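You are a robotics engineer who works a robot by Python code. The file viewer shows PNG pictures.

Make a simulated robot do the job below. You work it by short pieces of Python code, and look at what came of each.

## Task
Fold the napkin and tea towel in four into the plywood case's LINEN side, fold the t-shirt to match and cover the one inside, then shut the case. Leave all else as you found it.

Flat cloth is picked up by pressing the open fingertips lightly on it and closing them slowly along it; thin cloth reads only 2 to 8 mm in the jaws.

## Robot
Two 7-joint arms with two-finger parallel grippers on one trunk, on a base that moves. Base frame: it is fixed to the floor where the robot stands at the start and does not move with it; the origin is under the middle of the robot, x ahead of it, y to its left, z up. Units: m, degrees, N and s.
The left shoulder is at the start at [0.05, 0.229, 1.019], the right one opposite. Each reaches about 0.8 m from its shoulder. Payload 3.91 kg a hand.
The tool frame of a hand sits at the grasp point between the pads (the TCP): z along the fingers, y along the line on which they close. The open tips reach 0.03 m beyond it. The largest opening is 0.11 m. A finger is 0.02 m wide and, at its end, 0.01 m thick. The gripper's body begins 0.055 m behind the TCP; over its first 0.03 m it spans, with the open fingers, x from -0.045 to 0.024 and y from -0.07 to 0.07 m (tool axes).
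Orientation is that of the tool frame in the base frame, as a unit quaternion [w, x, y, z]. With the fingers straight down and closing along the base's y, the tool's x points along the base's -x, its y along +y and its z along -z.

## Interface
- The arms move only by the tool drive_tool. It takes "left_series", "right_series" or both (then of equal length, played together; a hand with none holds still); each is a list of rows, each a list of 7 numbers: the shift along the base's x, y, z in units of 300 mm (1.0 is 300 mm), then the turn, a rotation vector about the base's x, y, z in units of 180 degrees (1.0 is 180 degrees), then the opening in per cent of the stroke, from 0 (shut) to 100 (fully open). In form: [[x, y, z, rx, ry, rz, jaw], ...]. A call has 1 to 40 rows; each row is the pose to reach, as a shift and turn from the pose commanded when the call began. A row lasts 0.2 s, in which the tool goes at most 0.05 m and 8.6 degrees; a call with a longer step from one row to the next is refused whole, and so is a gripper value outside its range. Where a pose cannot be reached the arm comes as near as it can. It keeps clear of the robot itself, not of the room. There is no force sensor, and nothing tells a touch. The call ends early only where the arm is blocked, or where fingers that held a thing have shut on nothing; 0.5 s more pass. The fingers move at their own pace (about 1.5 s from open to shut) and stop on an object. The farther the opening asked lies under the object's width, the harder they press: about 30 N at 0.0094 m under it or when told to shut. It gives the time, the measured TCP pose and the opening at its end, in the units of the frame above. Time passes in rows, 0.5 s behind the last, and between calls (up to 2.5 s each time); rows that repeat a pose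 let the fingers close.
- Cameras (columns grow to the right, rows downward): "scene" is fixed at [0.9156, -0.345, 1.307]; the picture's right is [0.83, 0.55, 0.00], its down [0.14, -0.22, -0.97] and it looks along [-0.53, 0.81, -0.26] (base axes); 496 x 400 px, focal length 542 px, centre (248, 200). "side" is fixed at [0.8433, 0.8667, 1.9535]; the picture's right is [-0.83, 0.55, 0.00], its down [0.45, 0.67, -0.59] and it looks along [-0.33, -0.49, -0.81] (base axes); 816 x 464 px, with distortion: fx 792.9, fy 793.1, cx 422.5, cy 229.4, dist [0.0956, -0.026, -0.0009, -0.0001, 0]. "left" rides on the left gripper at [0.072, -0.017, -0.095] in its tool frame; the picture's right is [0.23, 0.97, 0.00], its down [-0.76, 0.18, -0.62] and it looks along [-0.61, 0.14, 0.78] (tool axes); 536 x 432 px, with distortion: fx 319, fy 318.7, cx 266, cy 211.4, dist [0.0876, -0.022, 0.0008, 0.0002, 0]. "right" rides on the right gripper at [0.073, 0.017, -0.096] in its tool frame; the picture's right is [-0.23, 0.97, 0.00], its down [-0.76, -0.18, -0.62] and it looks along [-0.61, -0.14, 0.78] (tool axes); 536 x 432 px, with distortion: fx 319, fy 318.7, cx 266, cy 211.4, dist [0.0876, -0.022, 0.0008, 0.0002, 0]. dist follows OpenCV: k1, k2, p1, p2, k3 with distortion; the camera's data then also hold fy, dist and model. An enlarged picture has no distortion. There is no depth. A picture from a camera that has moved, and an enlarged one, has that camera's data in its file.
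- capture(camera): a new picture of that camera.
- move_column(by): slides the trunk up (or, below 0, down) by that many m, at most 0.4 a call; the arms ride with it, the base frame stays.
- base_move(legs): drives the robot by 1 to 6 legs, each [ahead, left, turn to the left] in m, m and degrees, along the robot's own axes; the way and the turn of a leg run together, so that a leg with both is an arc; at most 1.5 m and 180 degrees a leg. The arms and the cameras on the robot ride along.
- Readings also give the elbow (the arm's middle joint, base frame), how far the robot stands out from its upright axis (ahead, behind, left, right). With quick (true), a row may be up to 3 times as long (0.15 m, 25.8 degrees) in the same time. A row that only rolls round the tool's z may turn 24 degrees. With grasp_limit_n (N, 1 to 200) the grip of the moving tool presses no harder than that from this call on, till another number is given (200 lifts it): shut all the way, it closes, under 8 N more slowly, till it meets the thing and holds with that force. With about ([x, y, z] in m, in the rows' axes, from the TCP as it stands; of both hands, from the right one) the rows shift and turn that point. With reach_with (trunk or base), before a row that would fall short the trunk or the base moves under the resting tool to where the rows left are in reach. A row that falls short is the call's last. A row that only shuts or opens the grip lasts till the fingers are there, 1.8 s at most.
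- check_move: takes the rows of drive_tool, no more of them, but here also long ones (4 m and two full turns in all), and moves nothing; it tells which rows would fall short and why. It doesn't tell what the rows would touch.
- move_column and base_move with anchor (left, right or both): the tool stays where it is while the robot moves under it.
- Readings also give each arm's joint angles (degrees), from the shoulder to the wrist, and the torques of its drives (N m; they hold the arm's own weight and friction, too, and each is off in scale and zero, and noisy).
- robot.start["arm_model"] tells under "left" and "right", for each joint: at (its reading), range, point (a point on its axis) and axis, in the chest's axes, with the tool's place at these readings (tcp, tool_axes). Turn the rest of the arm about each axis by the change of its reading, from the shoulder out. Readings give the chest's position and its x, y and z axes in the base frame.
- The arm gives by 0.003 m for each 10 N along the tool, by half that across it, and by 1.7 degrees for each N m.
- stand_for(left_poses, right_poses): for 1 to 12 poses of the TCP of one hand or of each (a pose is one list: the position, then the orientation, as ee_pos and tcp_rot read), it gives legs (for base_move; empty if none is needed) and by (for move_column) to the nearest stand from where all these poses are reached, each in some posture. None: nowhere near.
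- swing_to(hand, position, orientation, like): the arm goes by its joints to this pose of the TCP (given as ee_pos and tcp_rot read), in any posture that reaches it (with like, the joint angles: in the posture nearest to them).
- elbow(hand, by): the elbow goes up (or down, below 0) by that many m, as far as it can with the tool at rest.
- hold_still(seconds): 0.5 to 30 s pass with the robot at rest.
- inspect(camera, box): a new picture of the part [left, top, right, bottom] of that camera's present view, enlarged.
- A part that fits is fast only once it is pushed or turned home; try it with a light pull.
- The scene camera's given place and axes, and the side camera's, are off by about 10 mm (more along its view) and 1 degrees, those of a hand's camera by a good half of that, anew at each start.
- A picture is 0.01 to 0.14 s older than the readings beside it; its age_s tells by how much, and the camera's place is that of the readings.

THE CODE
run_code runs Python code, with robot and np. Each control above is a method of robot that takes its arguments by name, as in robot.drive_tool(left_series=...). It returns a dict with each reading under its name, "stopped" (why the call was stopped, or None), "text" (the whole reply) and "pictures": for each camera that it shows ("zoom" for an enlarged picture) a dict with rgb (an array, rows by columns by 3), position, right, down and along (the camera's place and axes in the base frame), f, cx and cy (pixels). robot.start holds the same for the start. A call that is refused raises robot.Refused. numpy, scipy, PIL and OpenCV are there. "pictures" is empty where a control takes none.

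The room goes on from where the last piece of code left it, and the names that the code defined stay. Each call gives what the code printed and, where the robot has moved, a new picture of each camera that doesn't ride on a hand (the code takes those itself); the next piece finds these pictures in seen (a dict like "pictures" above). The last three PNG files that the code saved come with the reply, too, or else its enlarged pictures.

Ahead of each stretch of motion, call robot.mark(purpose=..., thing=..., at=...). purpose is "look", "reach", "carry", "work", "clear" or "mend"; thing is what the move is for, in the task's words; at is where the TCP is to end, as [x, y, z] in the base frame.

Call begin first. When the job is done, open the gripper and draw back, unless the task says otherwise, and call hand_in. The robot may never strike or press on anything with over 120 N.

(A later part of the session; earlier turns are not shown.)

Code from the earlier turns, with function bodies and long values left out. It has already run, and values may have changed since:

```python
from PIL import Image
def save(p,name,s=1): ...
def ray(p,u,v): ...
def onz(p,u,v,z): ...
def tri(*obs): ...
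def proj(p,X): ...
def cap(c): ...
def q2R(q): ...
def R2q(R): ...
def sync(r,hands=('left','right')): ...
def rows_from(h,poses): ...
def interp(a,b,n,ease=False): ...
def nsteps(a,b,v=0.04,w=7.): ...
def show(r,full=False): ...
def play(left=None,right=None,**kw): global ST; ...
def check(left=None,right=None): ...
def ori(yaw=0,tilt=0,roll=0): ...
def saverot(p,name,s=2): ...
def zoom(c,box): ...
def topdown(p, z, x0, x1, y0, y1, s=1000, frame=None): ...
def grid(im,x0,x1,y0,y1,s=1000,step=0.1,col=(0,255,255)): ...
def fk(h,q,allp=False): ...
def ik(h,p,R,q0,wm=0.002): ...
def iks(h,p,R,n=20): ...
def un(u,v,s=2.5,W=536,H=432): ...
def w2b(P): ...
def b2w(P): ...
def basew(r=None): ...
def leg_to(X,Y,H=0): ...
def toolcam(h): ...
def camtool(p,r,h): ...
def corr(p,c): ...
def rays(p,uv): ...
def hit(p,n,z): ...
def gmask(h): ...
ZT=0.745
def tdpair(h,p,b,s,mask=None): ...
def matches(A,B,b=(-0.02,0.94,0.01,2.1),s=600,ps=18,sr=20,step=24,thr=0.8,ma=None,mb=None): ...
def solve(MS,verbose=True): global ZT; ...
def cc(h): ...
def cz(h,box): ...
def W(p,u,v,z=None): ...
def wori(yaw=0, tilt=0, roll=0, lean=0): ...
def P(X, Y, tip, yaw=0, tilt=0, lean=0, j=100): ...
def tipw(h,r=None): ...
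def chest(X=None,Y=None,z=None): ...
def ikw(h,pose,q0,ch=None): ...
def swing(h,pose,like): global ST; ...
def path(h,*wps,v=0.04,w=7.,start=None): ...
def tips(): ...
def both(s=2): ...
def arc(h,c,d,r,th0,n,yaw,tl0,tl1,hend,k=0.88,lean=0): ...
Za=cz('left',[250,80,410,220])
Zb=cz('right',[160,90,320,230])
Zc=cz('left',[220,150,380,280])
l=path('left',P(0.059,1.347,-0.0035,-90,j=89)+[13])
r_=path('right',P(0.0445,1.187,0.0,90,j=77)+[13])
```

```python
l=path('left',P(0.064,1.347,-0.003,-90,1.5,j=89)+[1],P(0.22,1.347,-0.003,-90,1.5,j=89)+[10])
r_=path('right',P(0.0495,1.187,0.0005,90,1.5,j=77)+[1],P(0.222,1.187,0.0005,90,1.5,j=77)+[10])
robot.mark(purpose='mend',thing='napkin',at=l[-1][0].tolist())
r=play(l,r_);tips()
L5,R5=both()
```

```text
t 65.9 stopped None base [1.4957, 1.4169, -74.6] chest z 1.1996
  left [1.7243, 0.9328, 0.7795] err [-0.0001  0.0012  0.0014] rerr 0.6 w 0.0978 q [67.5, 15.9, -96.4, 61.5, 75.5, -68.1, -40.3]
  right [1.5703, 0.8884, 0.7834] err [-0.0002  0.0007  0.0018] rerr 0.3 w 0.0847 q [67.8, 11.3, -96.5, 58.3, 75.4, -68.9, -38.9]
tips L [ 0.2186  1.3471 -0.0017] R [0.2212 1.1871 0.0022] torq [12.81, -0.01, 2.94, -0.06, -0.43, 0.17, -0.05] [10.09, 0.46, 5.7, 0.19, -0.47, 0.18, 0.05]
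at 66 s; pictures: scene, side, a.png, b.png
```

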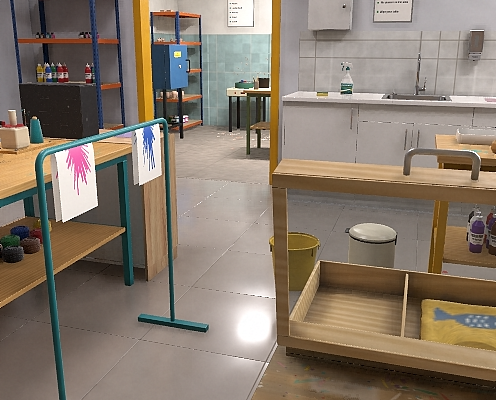

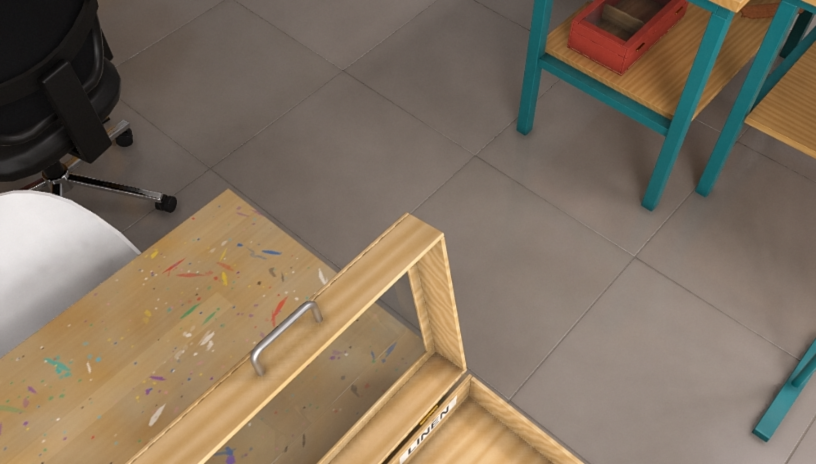

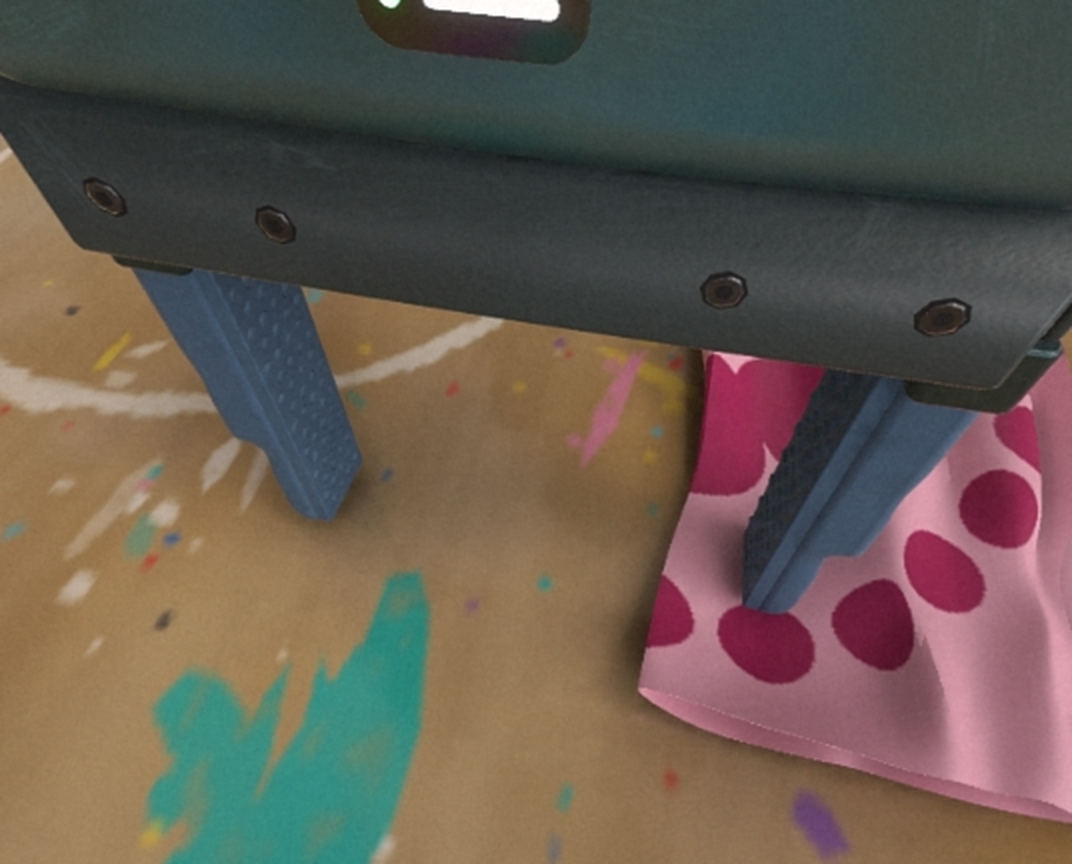

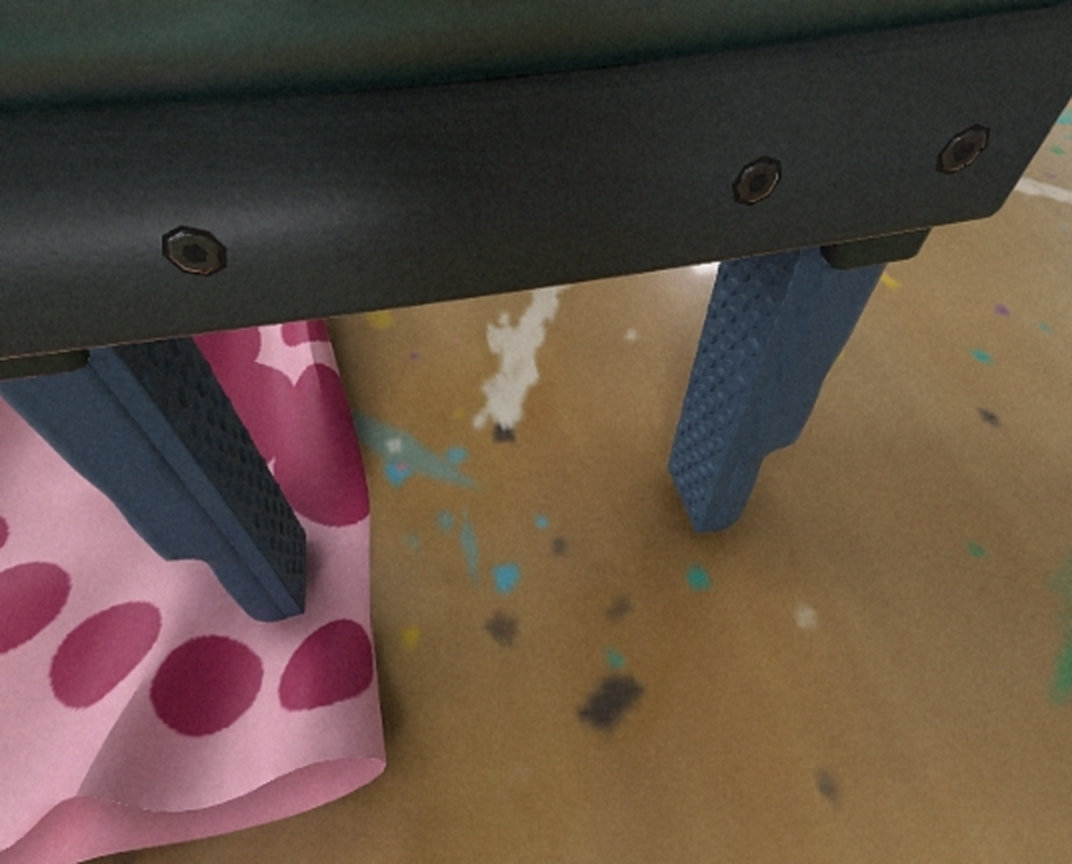

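```python
l=path('left',P(0.22,1.35,0.03,-90,0,j=89)+[2],P(0.15,1.41,0.15,-90,0,j=100)+[4])
r_=path('right',P(0.222,1.185,0.03,90,0,j=77)+[2],P(0.15,1.12,0.15,90,0,j=100)+[4])
robot.mark(purpose='clear',thing='napkin',at=l[-1][0].tolist())
r=play(l,r_);tips()
L5,R5=both()
b=(-0.02,0.26,1.08,1.44)
Image.fromarray(np.vstack([grid(topdown(p,ZT,*b,s=2000,frame=w2b),*b,s=2000,step=0.05) for p in (L5,R5)])).save('c.png')
```

```text
t 67.6 stopped None base [1.4957, 1.4169, -74.6] chest z 1.1979
  left [1.7667, 1.0147, 0.9313] err [-0.0003 -0.0002  0.0001] rerr 0.4 w 0.11 q [81.1, 39.4, -92.2, 100.1, 81.8, -83.2, -28.8]
  right [1.4867, 0.9388, 0.9312] err [-0.0004 -0.0001  0.    ] rerr 0.2 w 0.1098 q [82.5, 35.2, -94.0, 98.9, 82.4, -82.8, -25.7]
tips L [0.1502 1.4095 0.1501] R [0.15   1.1195 0.15  ] torq [11.47, -0.36, 4.64, 0.2, 0.0, -0.18, -0.01] [9.67, 0.14, 9.3, 0.02, 0.07, -0.13, 0.02]
at 68 s; pictures: scene, side, a.png, b.png, c.png
```

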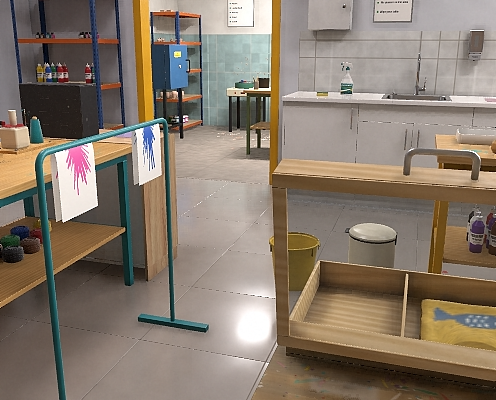

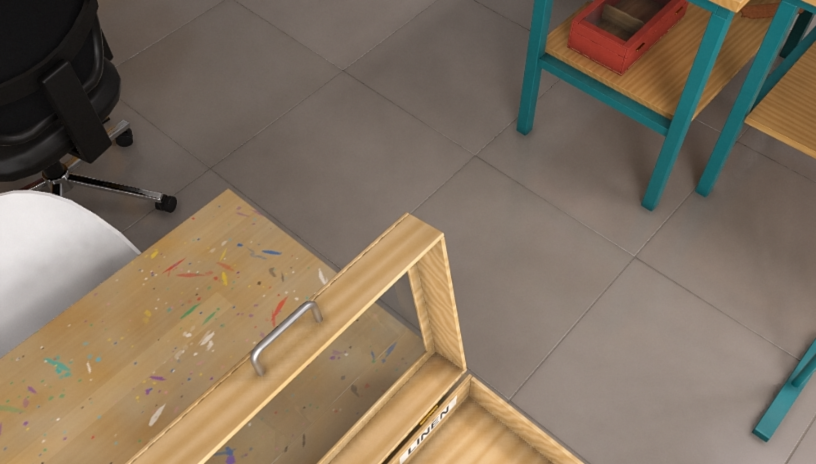

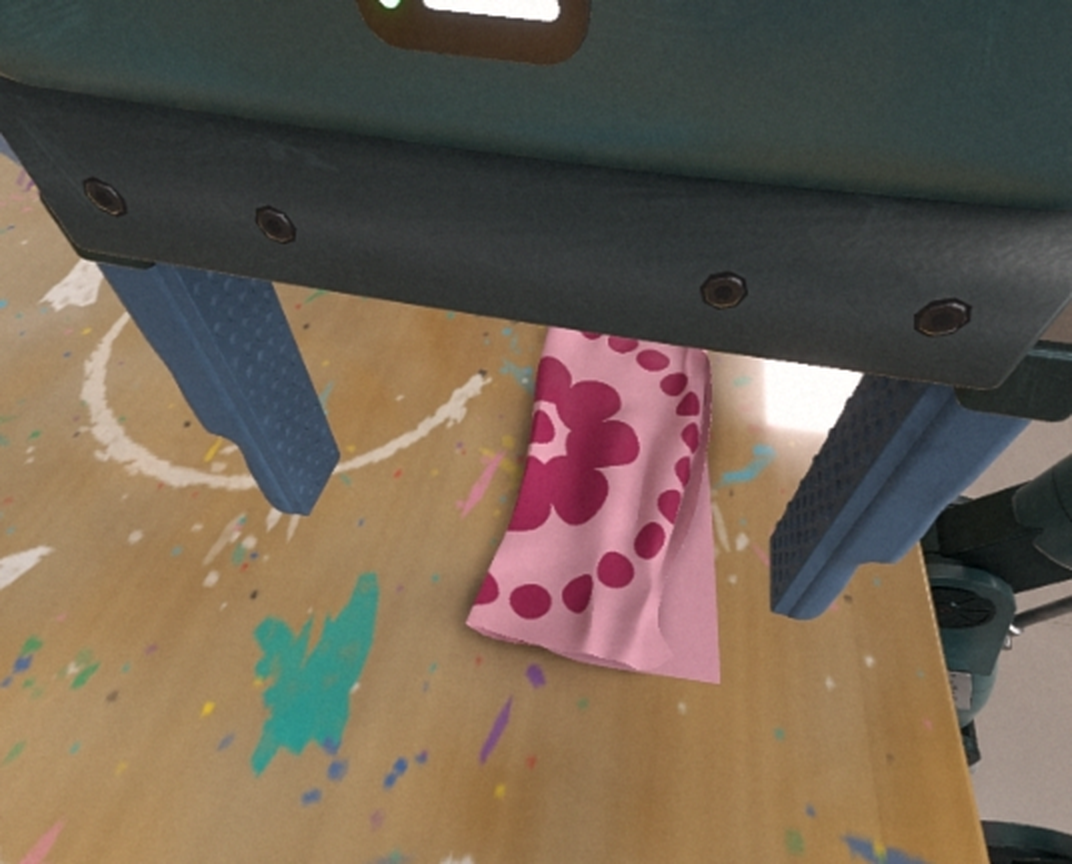

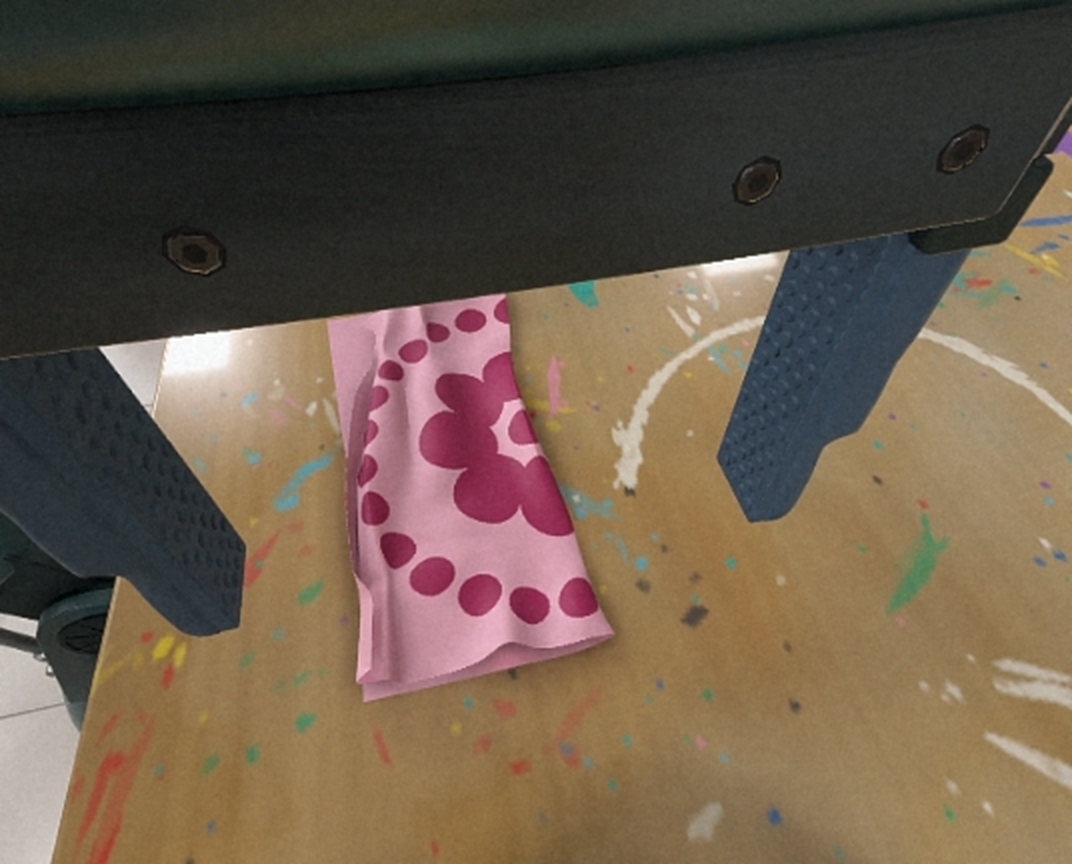

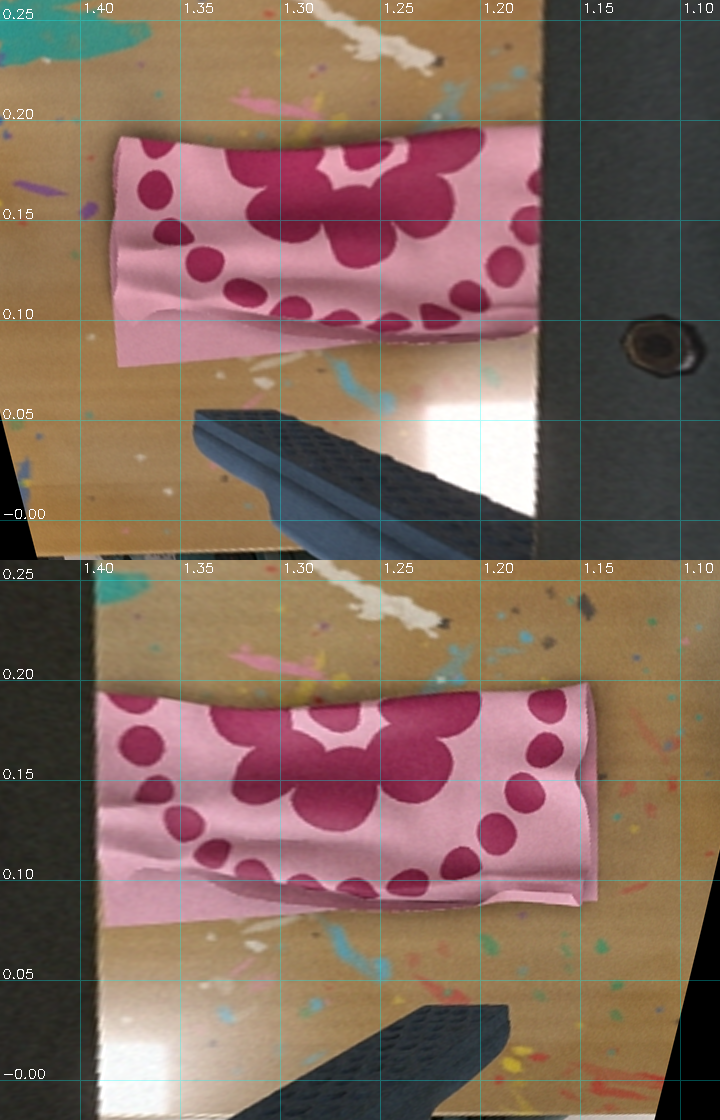

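```python
Za=cz('left',[165,75,315,195]);saverot(Za,'a.png',2)
Zb=cz('right',[220,70,400,220]);saverot(Zb,'b.png',2)
```

```text
at 68 s; pictures: a.png, b.png
```

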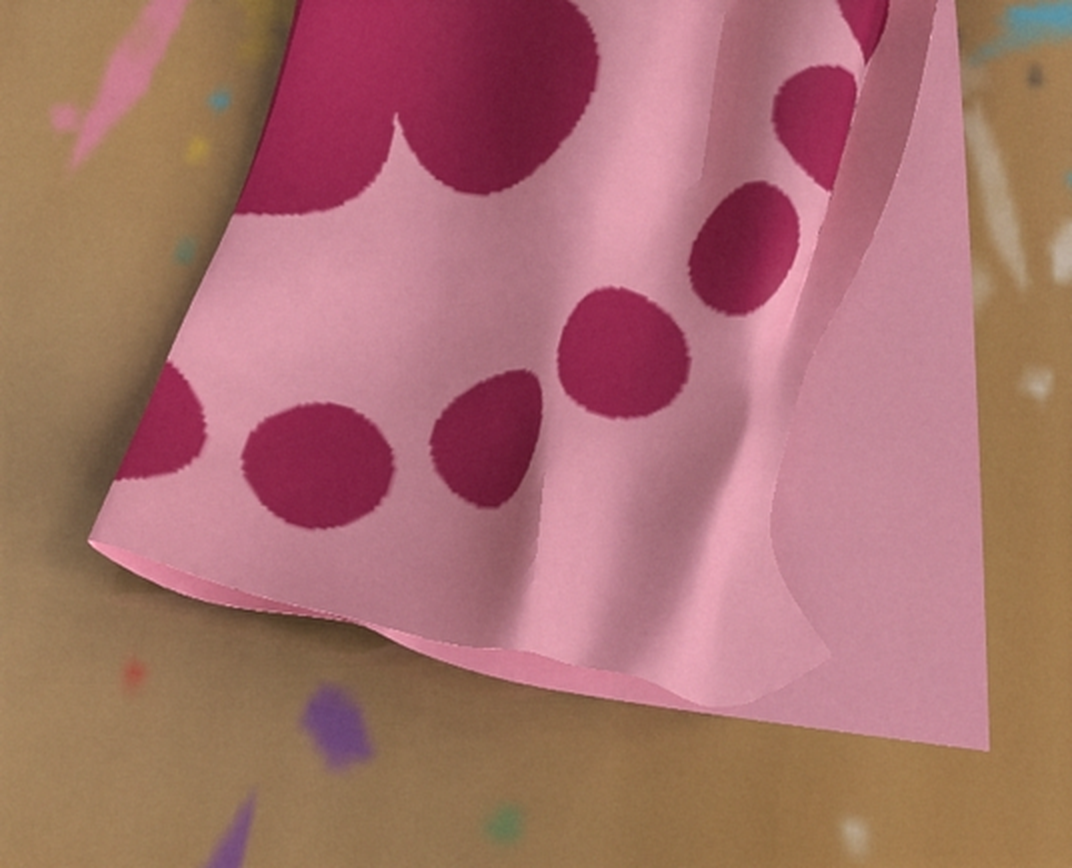

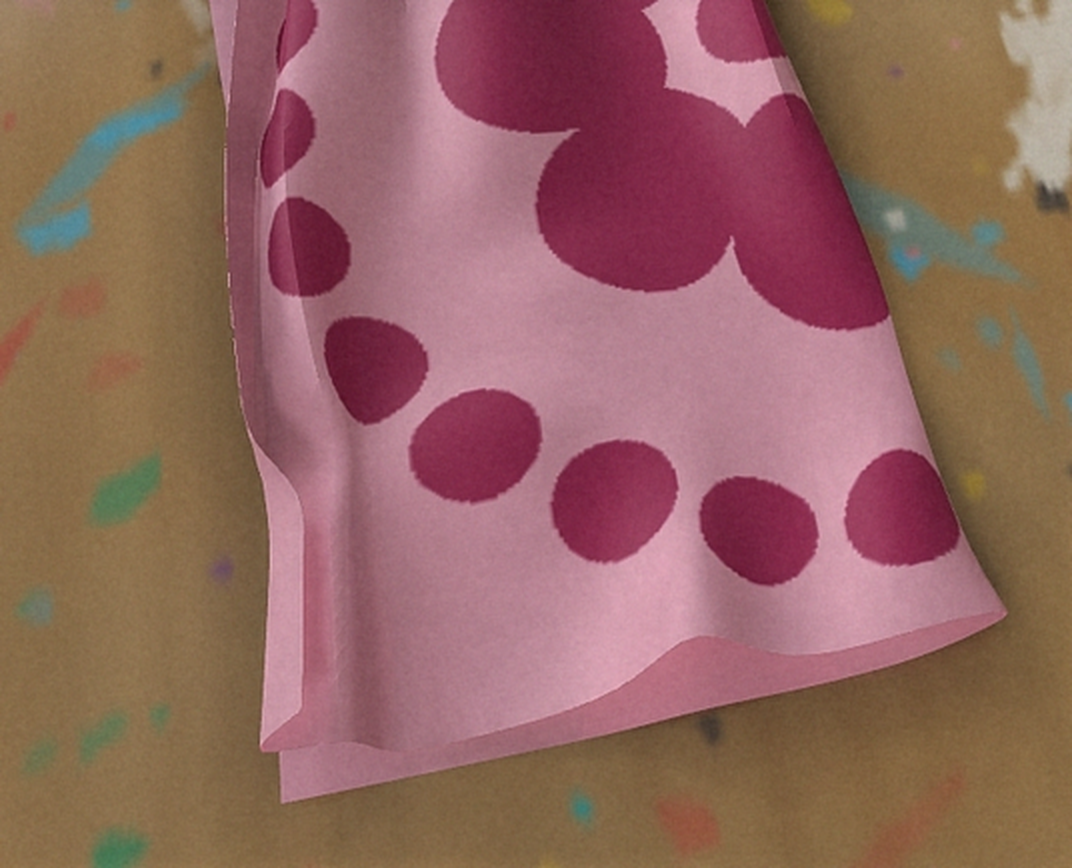

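```python
g=(0.138,1.2645)
r_=path('right',P(g[0],g[1],0.04,3,j=62)+[13],P(g[0],g[1],0.008,3,j=62)+[2],P(g[0],g[1],-0.002,3,j=62)+[2])
l=path('left',P(0.12,1.50,0.24,-90,j=100)+[6])
robot.mark(purpose='reach',thing='napkin',at=r_[-1][0].tolist())
r=play(l,r_);tips()
L5,R5=both()
```

```text
t 71.3 stopped None base [1.4957, 1.4169, -74.7] chest z 1.1987
  left [1.8455, 1.0681, 1.0213] err [-0.0005  0.0006  0.0001] rerr 0.3 w 0.11 q [90.0, 56.8, -87.7, 110.6, 90.7, -92.2, -36.4]
  right [1.6241, 0.9877, 0.7829] err [ 0.0007 -0.0007  0.0037] rerr 0.4 w 0.0677 q [63.8, 7.4, -95.2, 71.9, 67.1, -74.1, 65.9]
tips L [0.1193 1.4997 0.2401] R [0.1389 1.2651 0.0017] torq [9.71, -0.12, 4.49, -0.46, -0.12, -0.06, 0.03] [7.28, -1.06, 5.47, 1.08, -0.08, 0.4, 0.05]
at 71 s; pictures: scene, side, a.png, b.png
```

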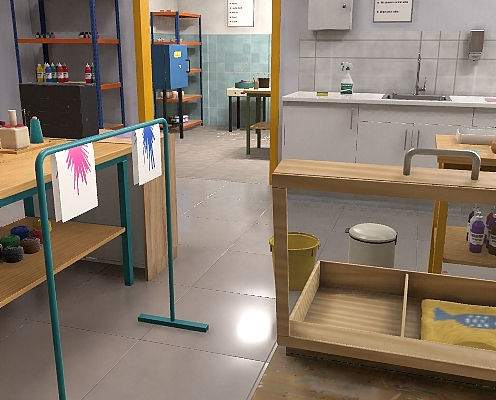

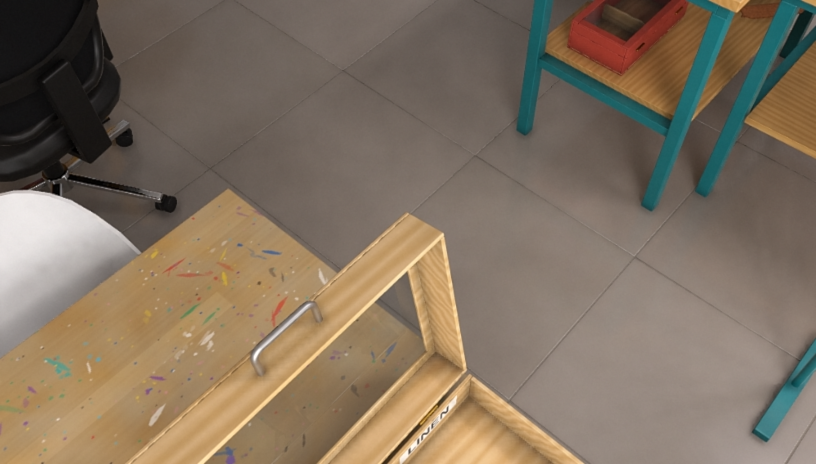

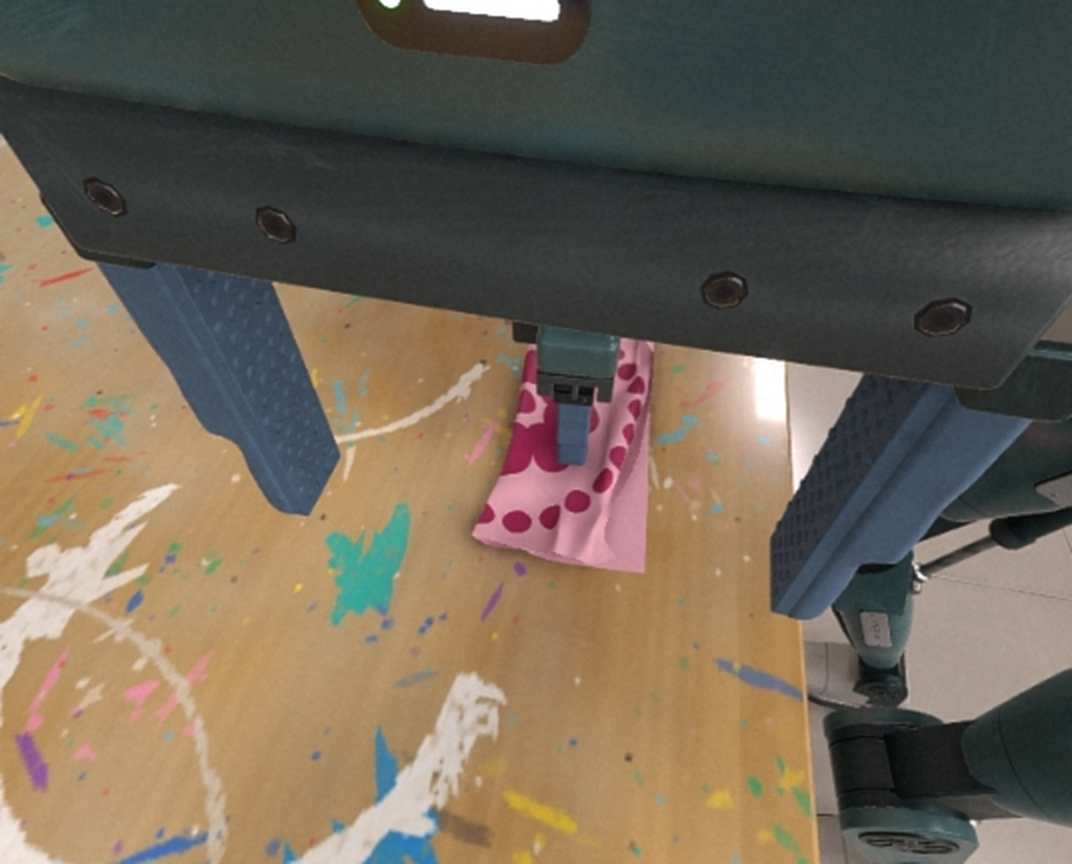

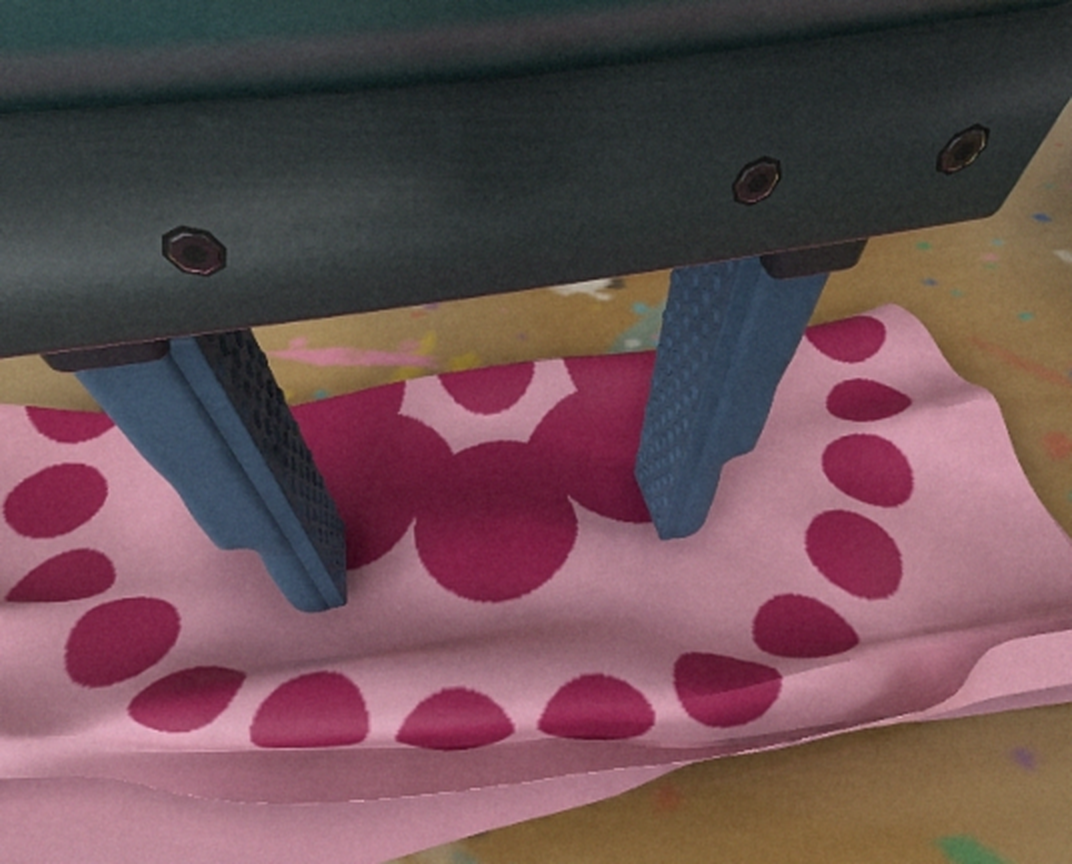

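```python
r_=path('right',P(g[0],g[1],-0.002,3,j=0)+[13],P(g[0],g[1],-0.002,3,j=0)+[1])
robot.mark(purpose='work',thing='napkin',at=r_[-1][0].tolist())
r=play(None,r_);tips()
L5,R5=both()
```

```text
t 77.5 stopped None base [1.4957, 1.4169, -74.6] chest z 1.1986
  left [1.8457, 1.0683, 1.0213] err [-0.0003  0.0008  0.0001] rerr 0.3 w 0.11 q [90.0, 56.8, -87.7, 110.6, 90.7, -92.2, -36.4]
  right [1.6245, 0.9877, 0.7828] err [ 0.0011 -0.0007  0.0036] rerr 0.5 w 0.0022 q [63.6, 7.5, -95.0, 71.9, 67.0, -74.2, 65.7]
tips L [0.1192 1.5    0.2401] R [0.1391 1.2655 0.0016] torq [10.09, -0.44, 4.72, -0.57, -0.08, -0.07, 0.04] [7.17, -0.71, 4.43, 0.59, -0.09, -0.07, 0.04]
at 78 s; pictures: scene, side, a.png, b.png
```

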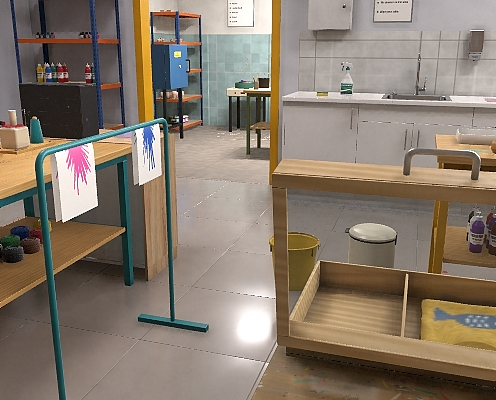

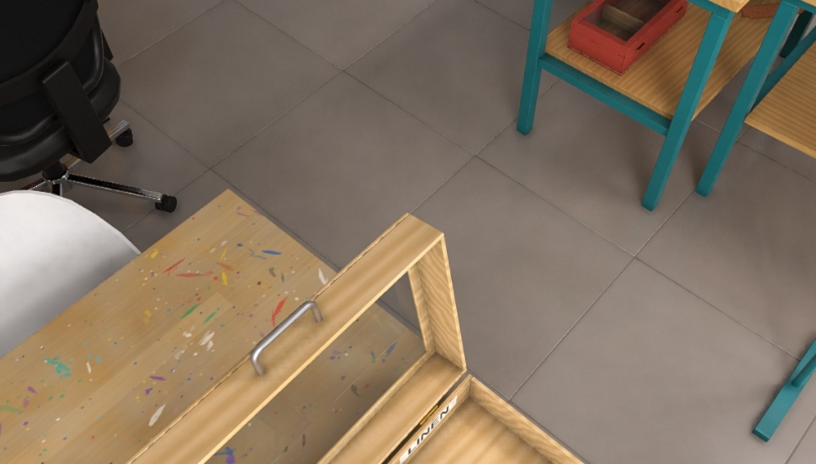

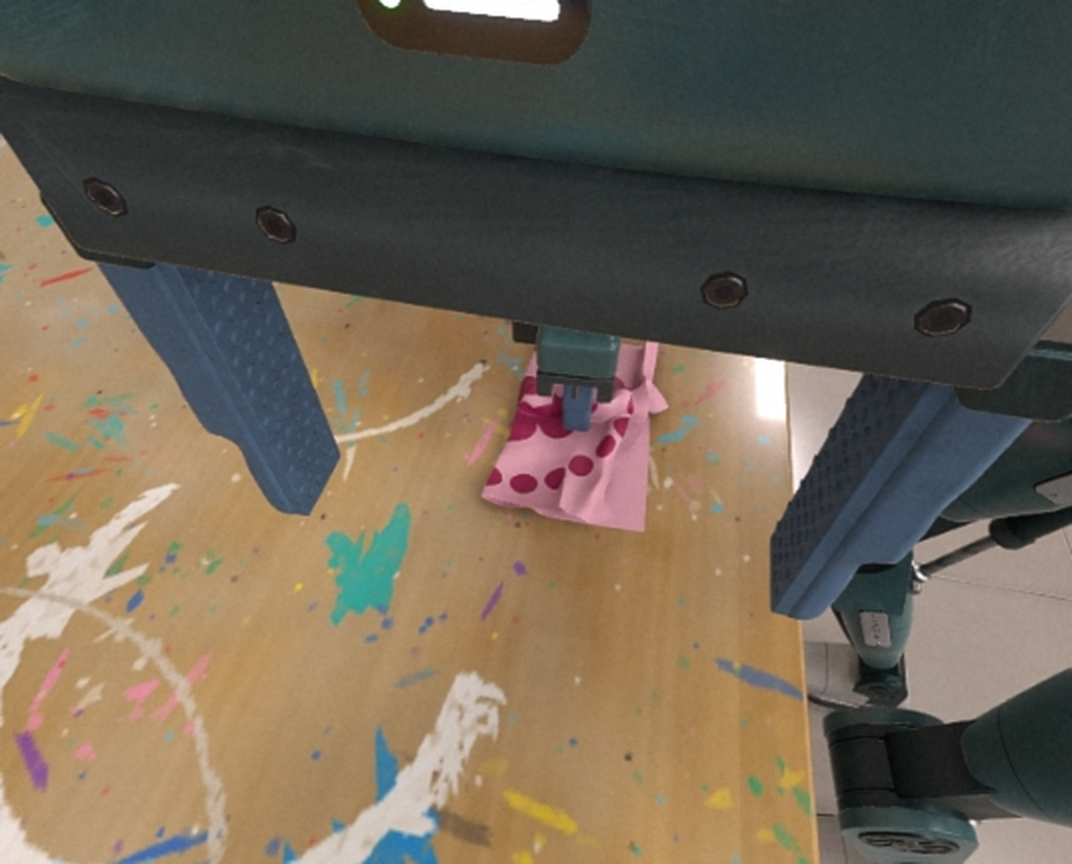

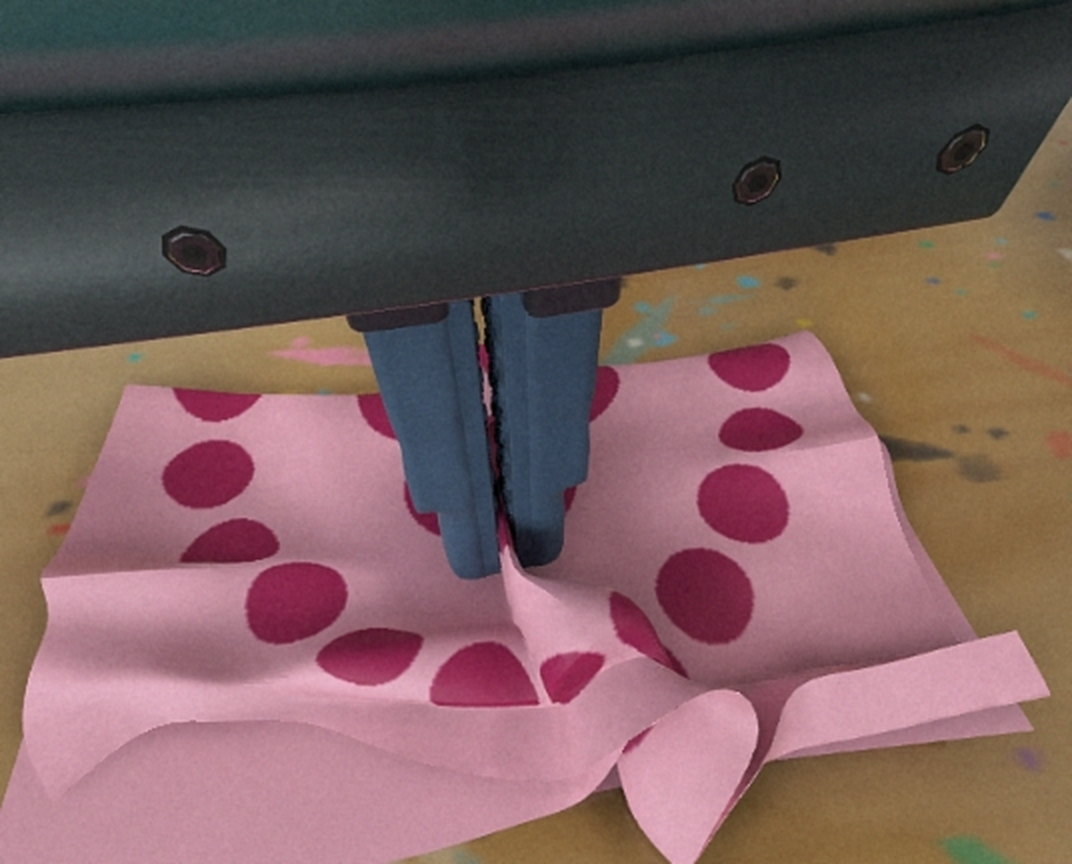

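```python
r_=path('right',P(g[0]-0.02,g[1],0.17,3,j=0)+[8])
robot.mark(purpose='work',thing='napkin',at=r_[-1][0].tolist())
r=play(None,r_);tips()
L5,R5=both()
Za=cz('left',[170,170,330,270]);saverot(Za,'c.png',2)
```

```text
t 79.6 stopped None base [1.4957, 1.4169, -74.6] chest z 1.199
  left [1.8458, 1.0678, 1.021] err [-0.0002  0.0003 -0.0002] rerr 0.3 w 0.11 q [90.0, 56.8, -87.7, 110.6, 90.7, -92.2, -36.4]
  right [1.6178, 1.0075, 0.9513] err [-0.0004 -0.0002  0.0001] rerr 0.2 w 0.0022 q [78.0, 13.0, -86.0, 92.3, 78.2, -91.6, 75.6]
tips L [0.1197 1.5    0.2398] R [0.1181 1.2641 0.1701] torq [10.6, -0.54, 4.56, -0.6, -0.11, -0.07, 0.02] [9.48, -1.35, 8.89, 0.48, -0.03, 0.02, 0.04]
at 80 s; pictures: scene, side, a.png, b.png, c.png
```

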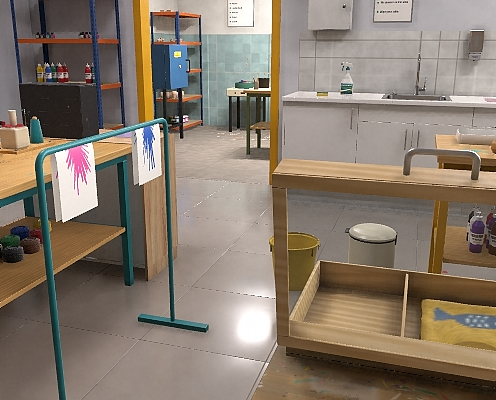

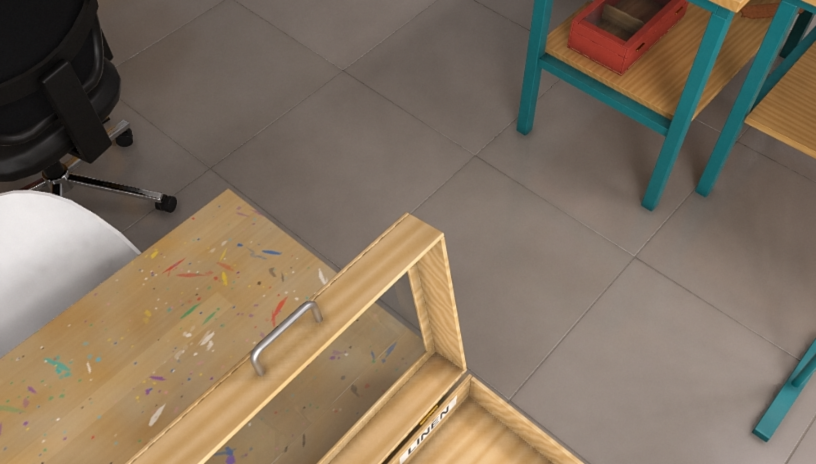

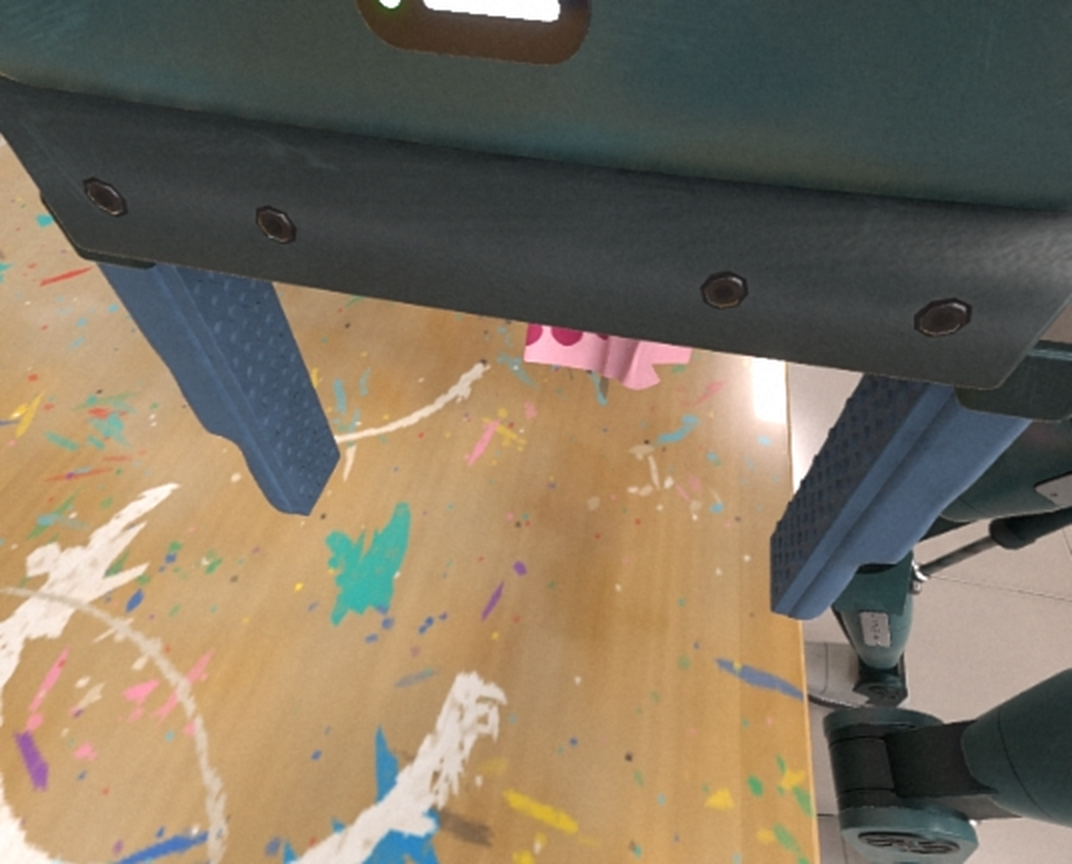

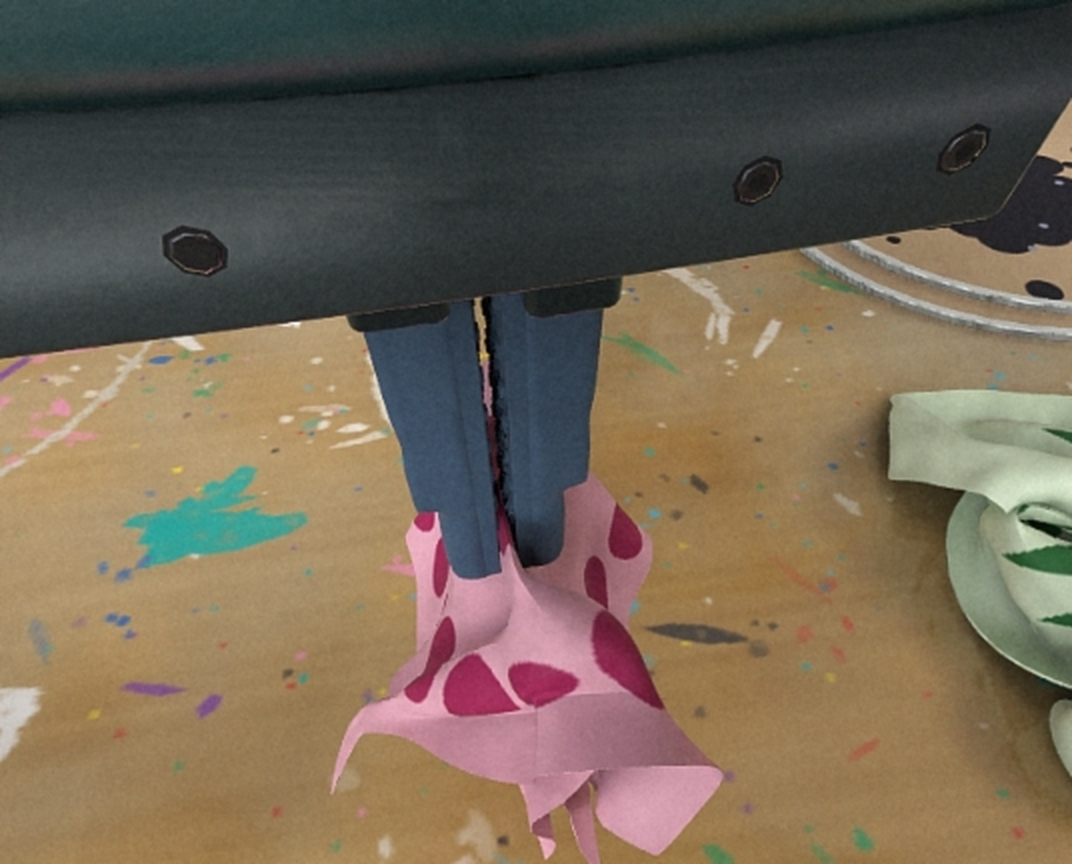

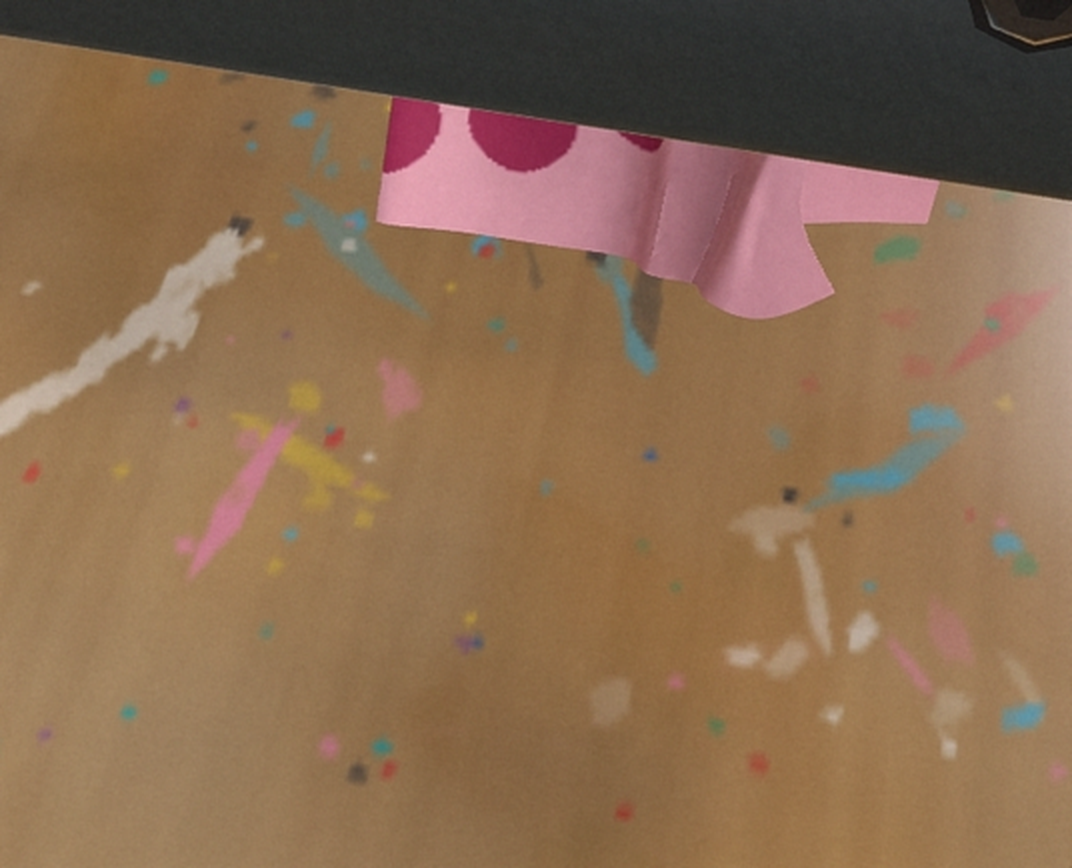

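```python
r_=path('right',P(0.12,1.16,0.22,90,j=0)+[13])
l=path('left',P(0.12,1.40,0.24,-90,lean=-20,j=100)+[8])
robot.mark(purpose='carry',thing='napkin',at=r_[-1][0].tolist())
r=play(l,r_);tips()
L5,R5=both()
```

```text
t 83.0 stopped None base [1.4957, 1.4169, -74.6] chest z 1.1994
  left [1.7594, 1.0442, 1.0196] err [0.     0.0002 0.0003] rerr 0.3 w 0.11 q [84.6, 53.1, -83.6, 110.9, 98.5, -76.0, -33.5]
  right [1.5178, 0.9778, 1.0014] err [-0.0001 -0.0005  0.0002] rerr 0.3 w 0.0022 q [84.0, 31.5, -84.2, 104.9, 85.8, -93.6, -16.8]
tips L [0.1199 1.4    0.2403] R [0.1205 1.1599 0.2202] torq [10.56, 0.13, 4.71, -0.22, 0.05, 0.19, 0.05] [9.27, 0.52, 9.26, 0.32, -0.02, -0.07, 0.05]
at 83 s; pictures: scene, side, a.png, b.png
```

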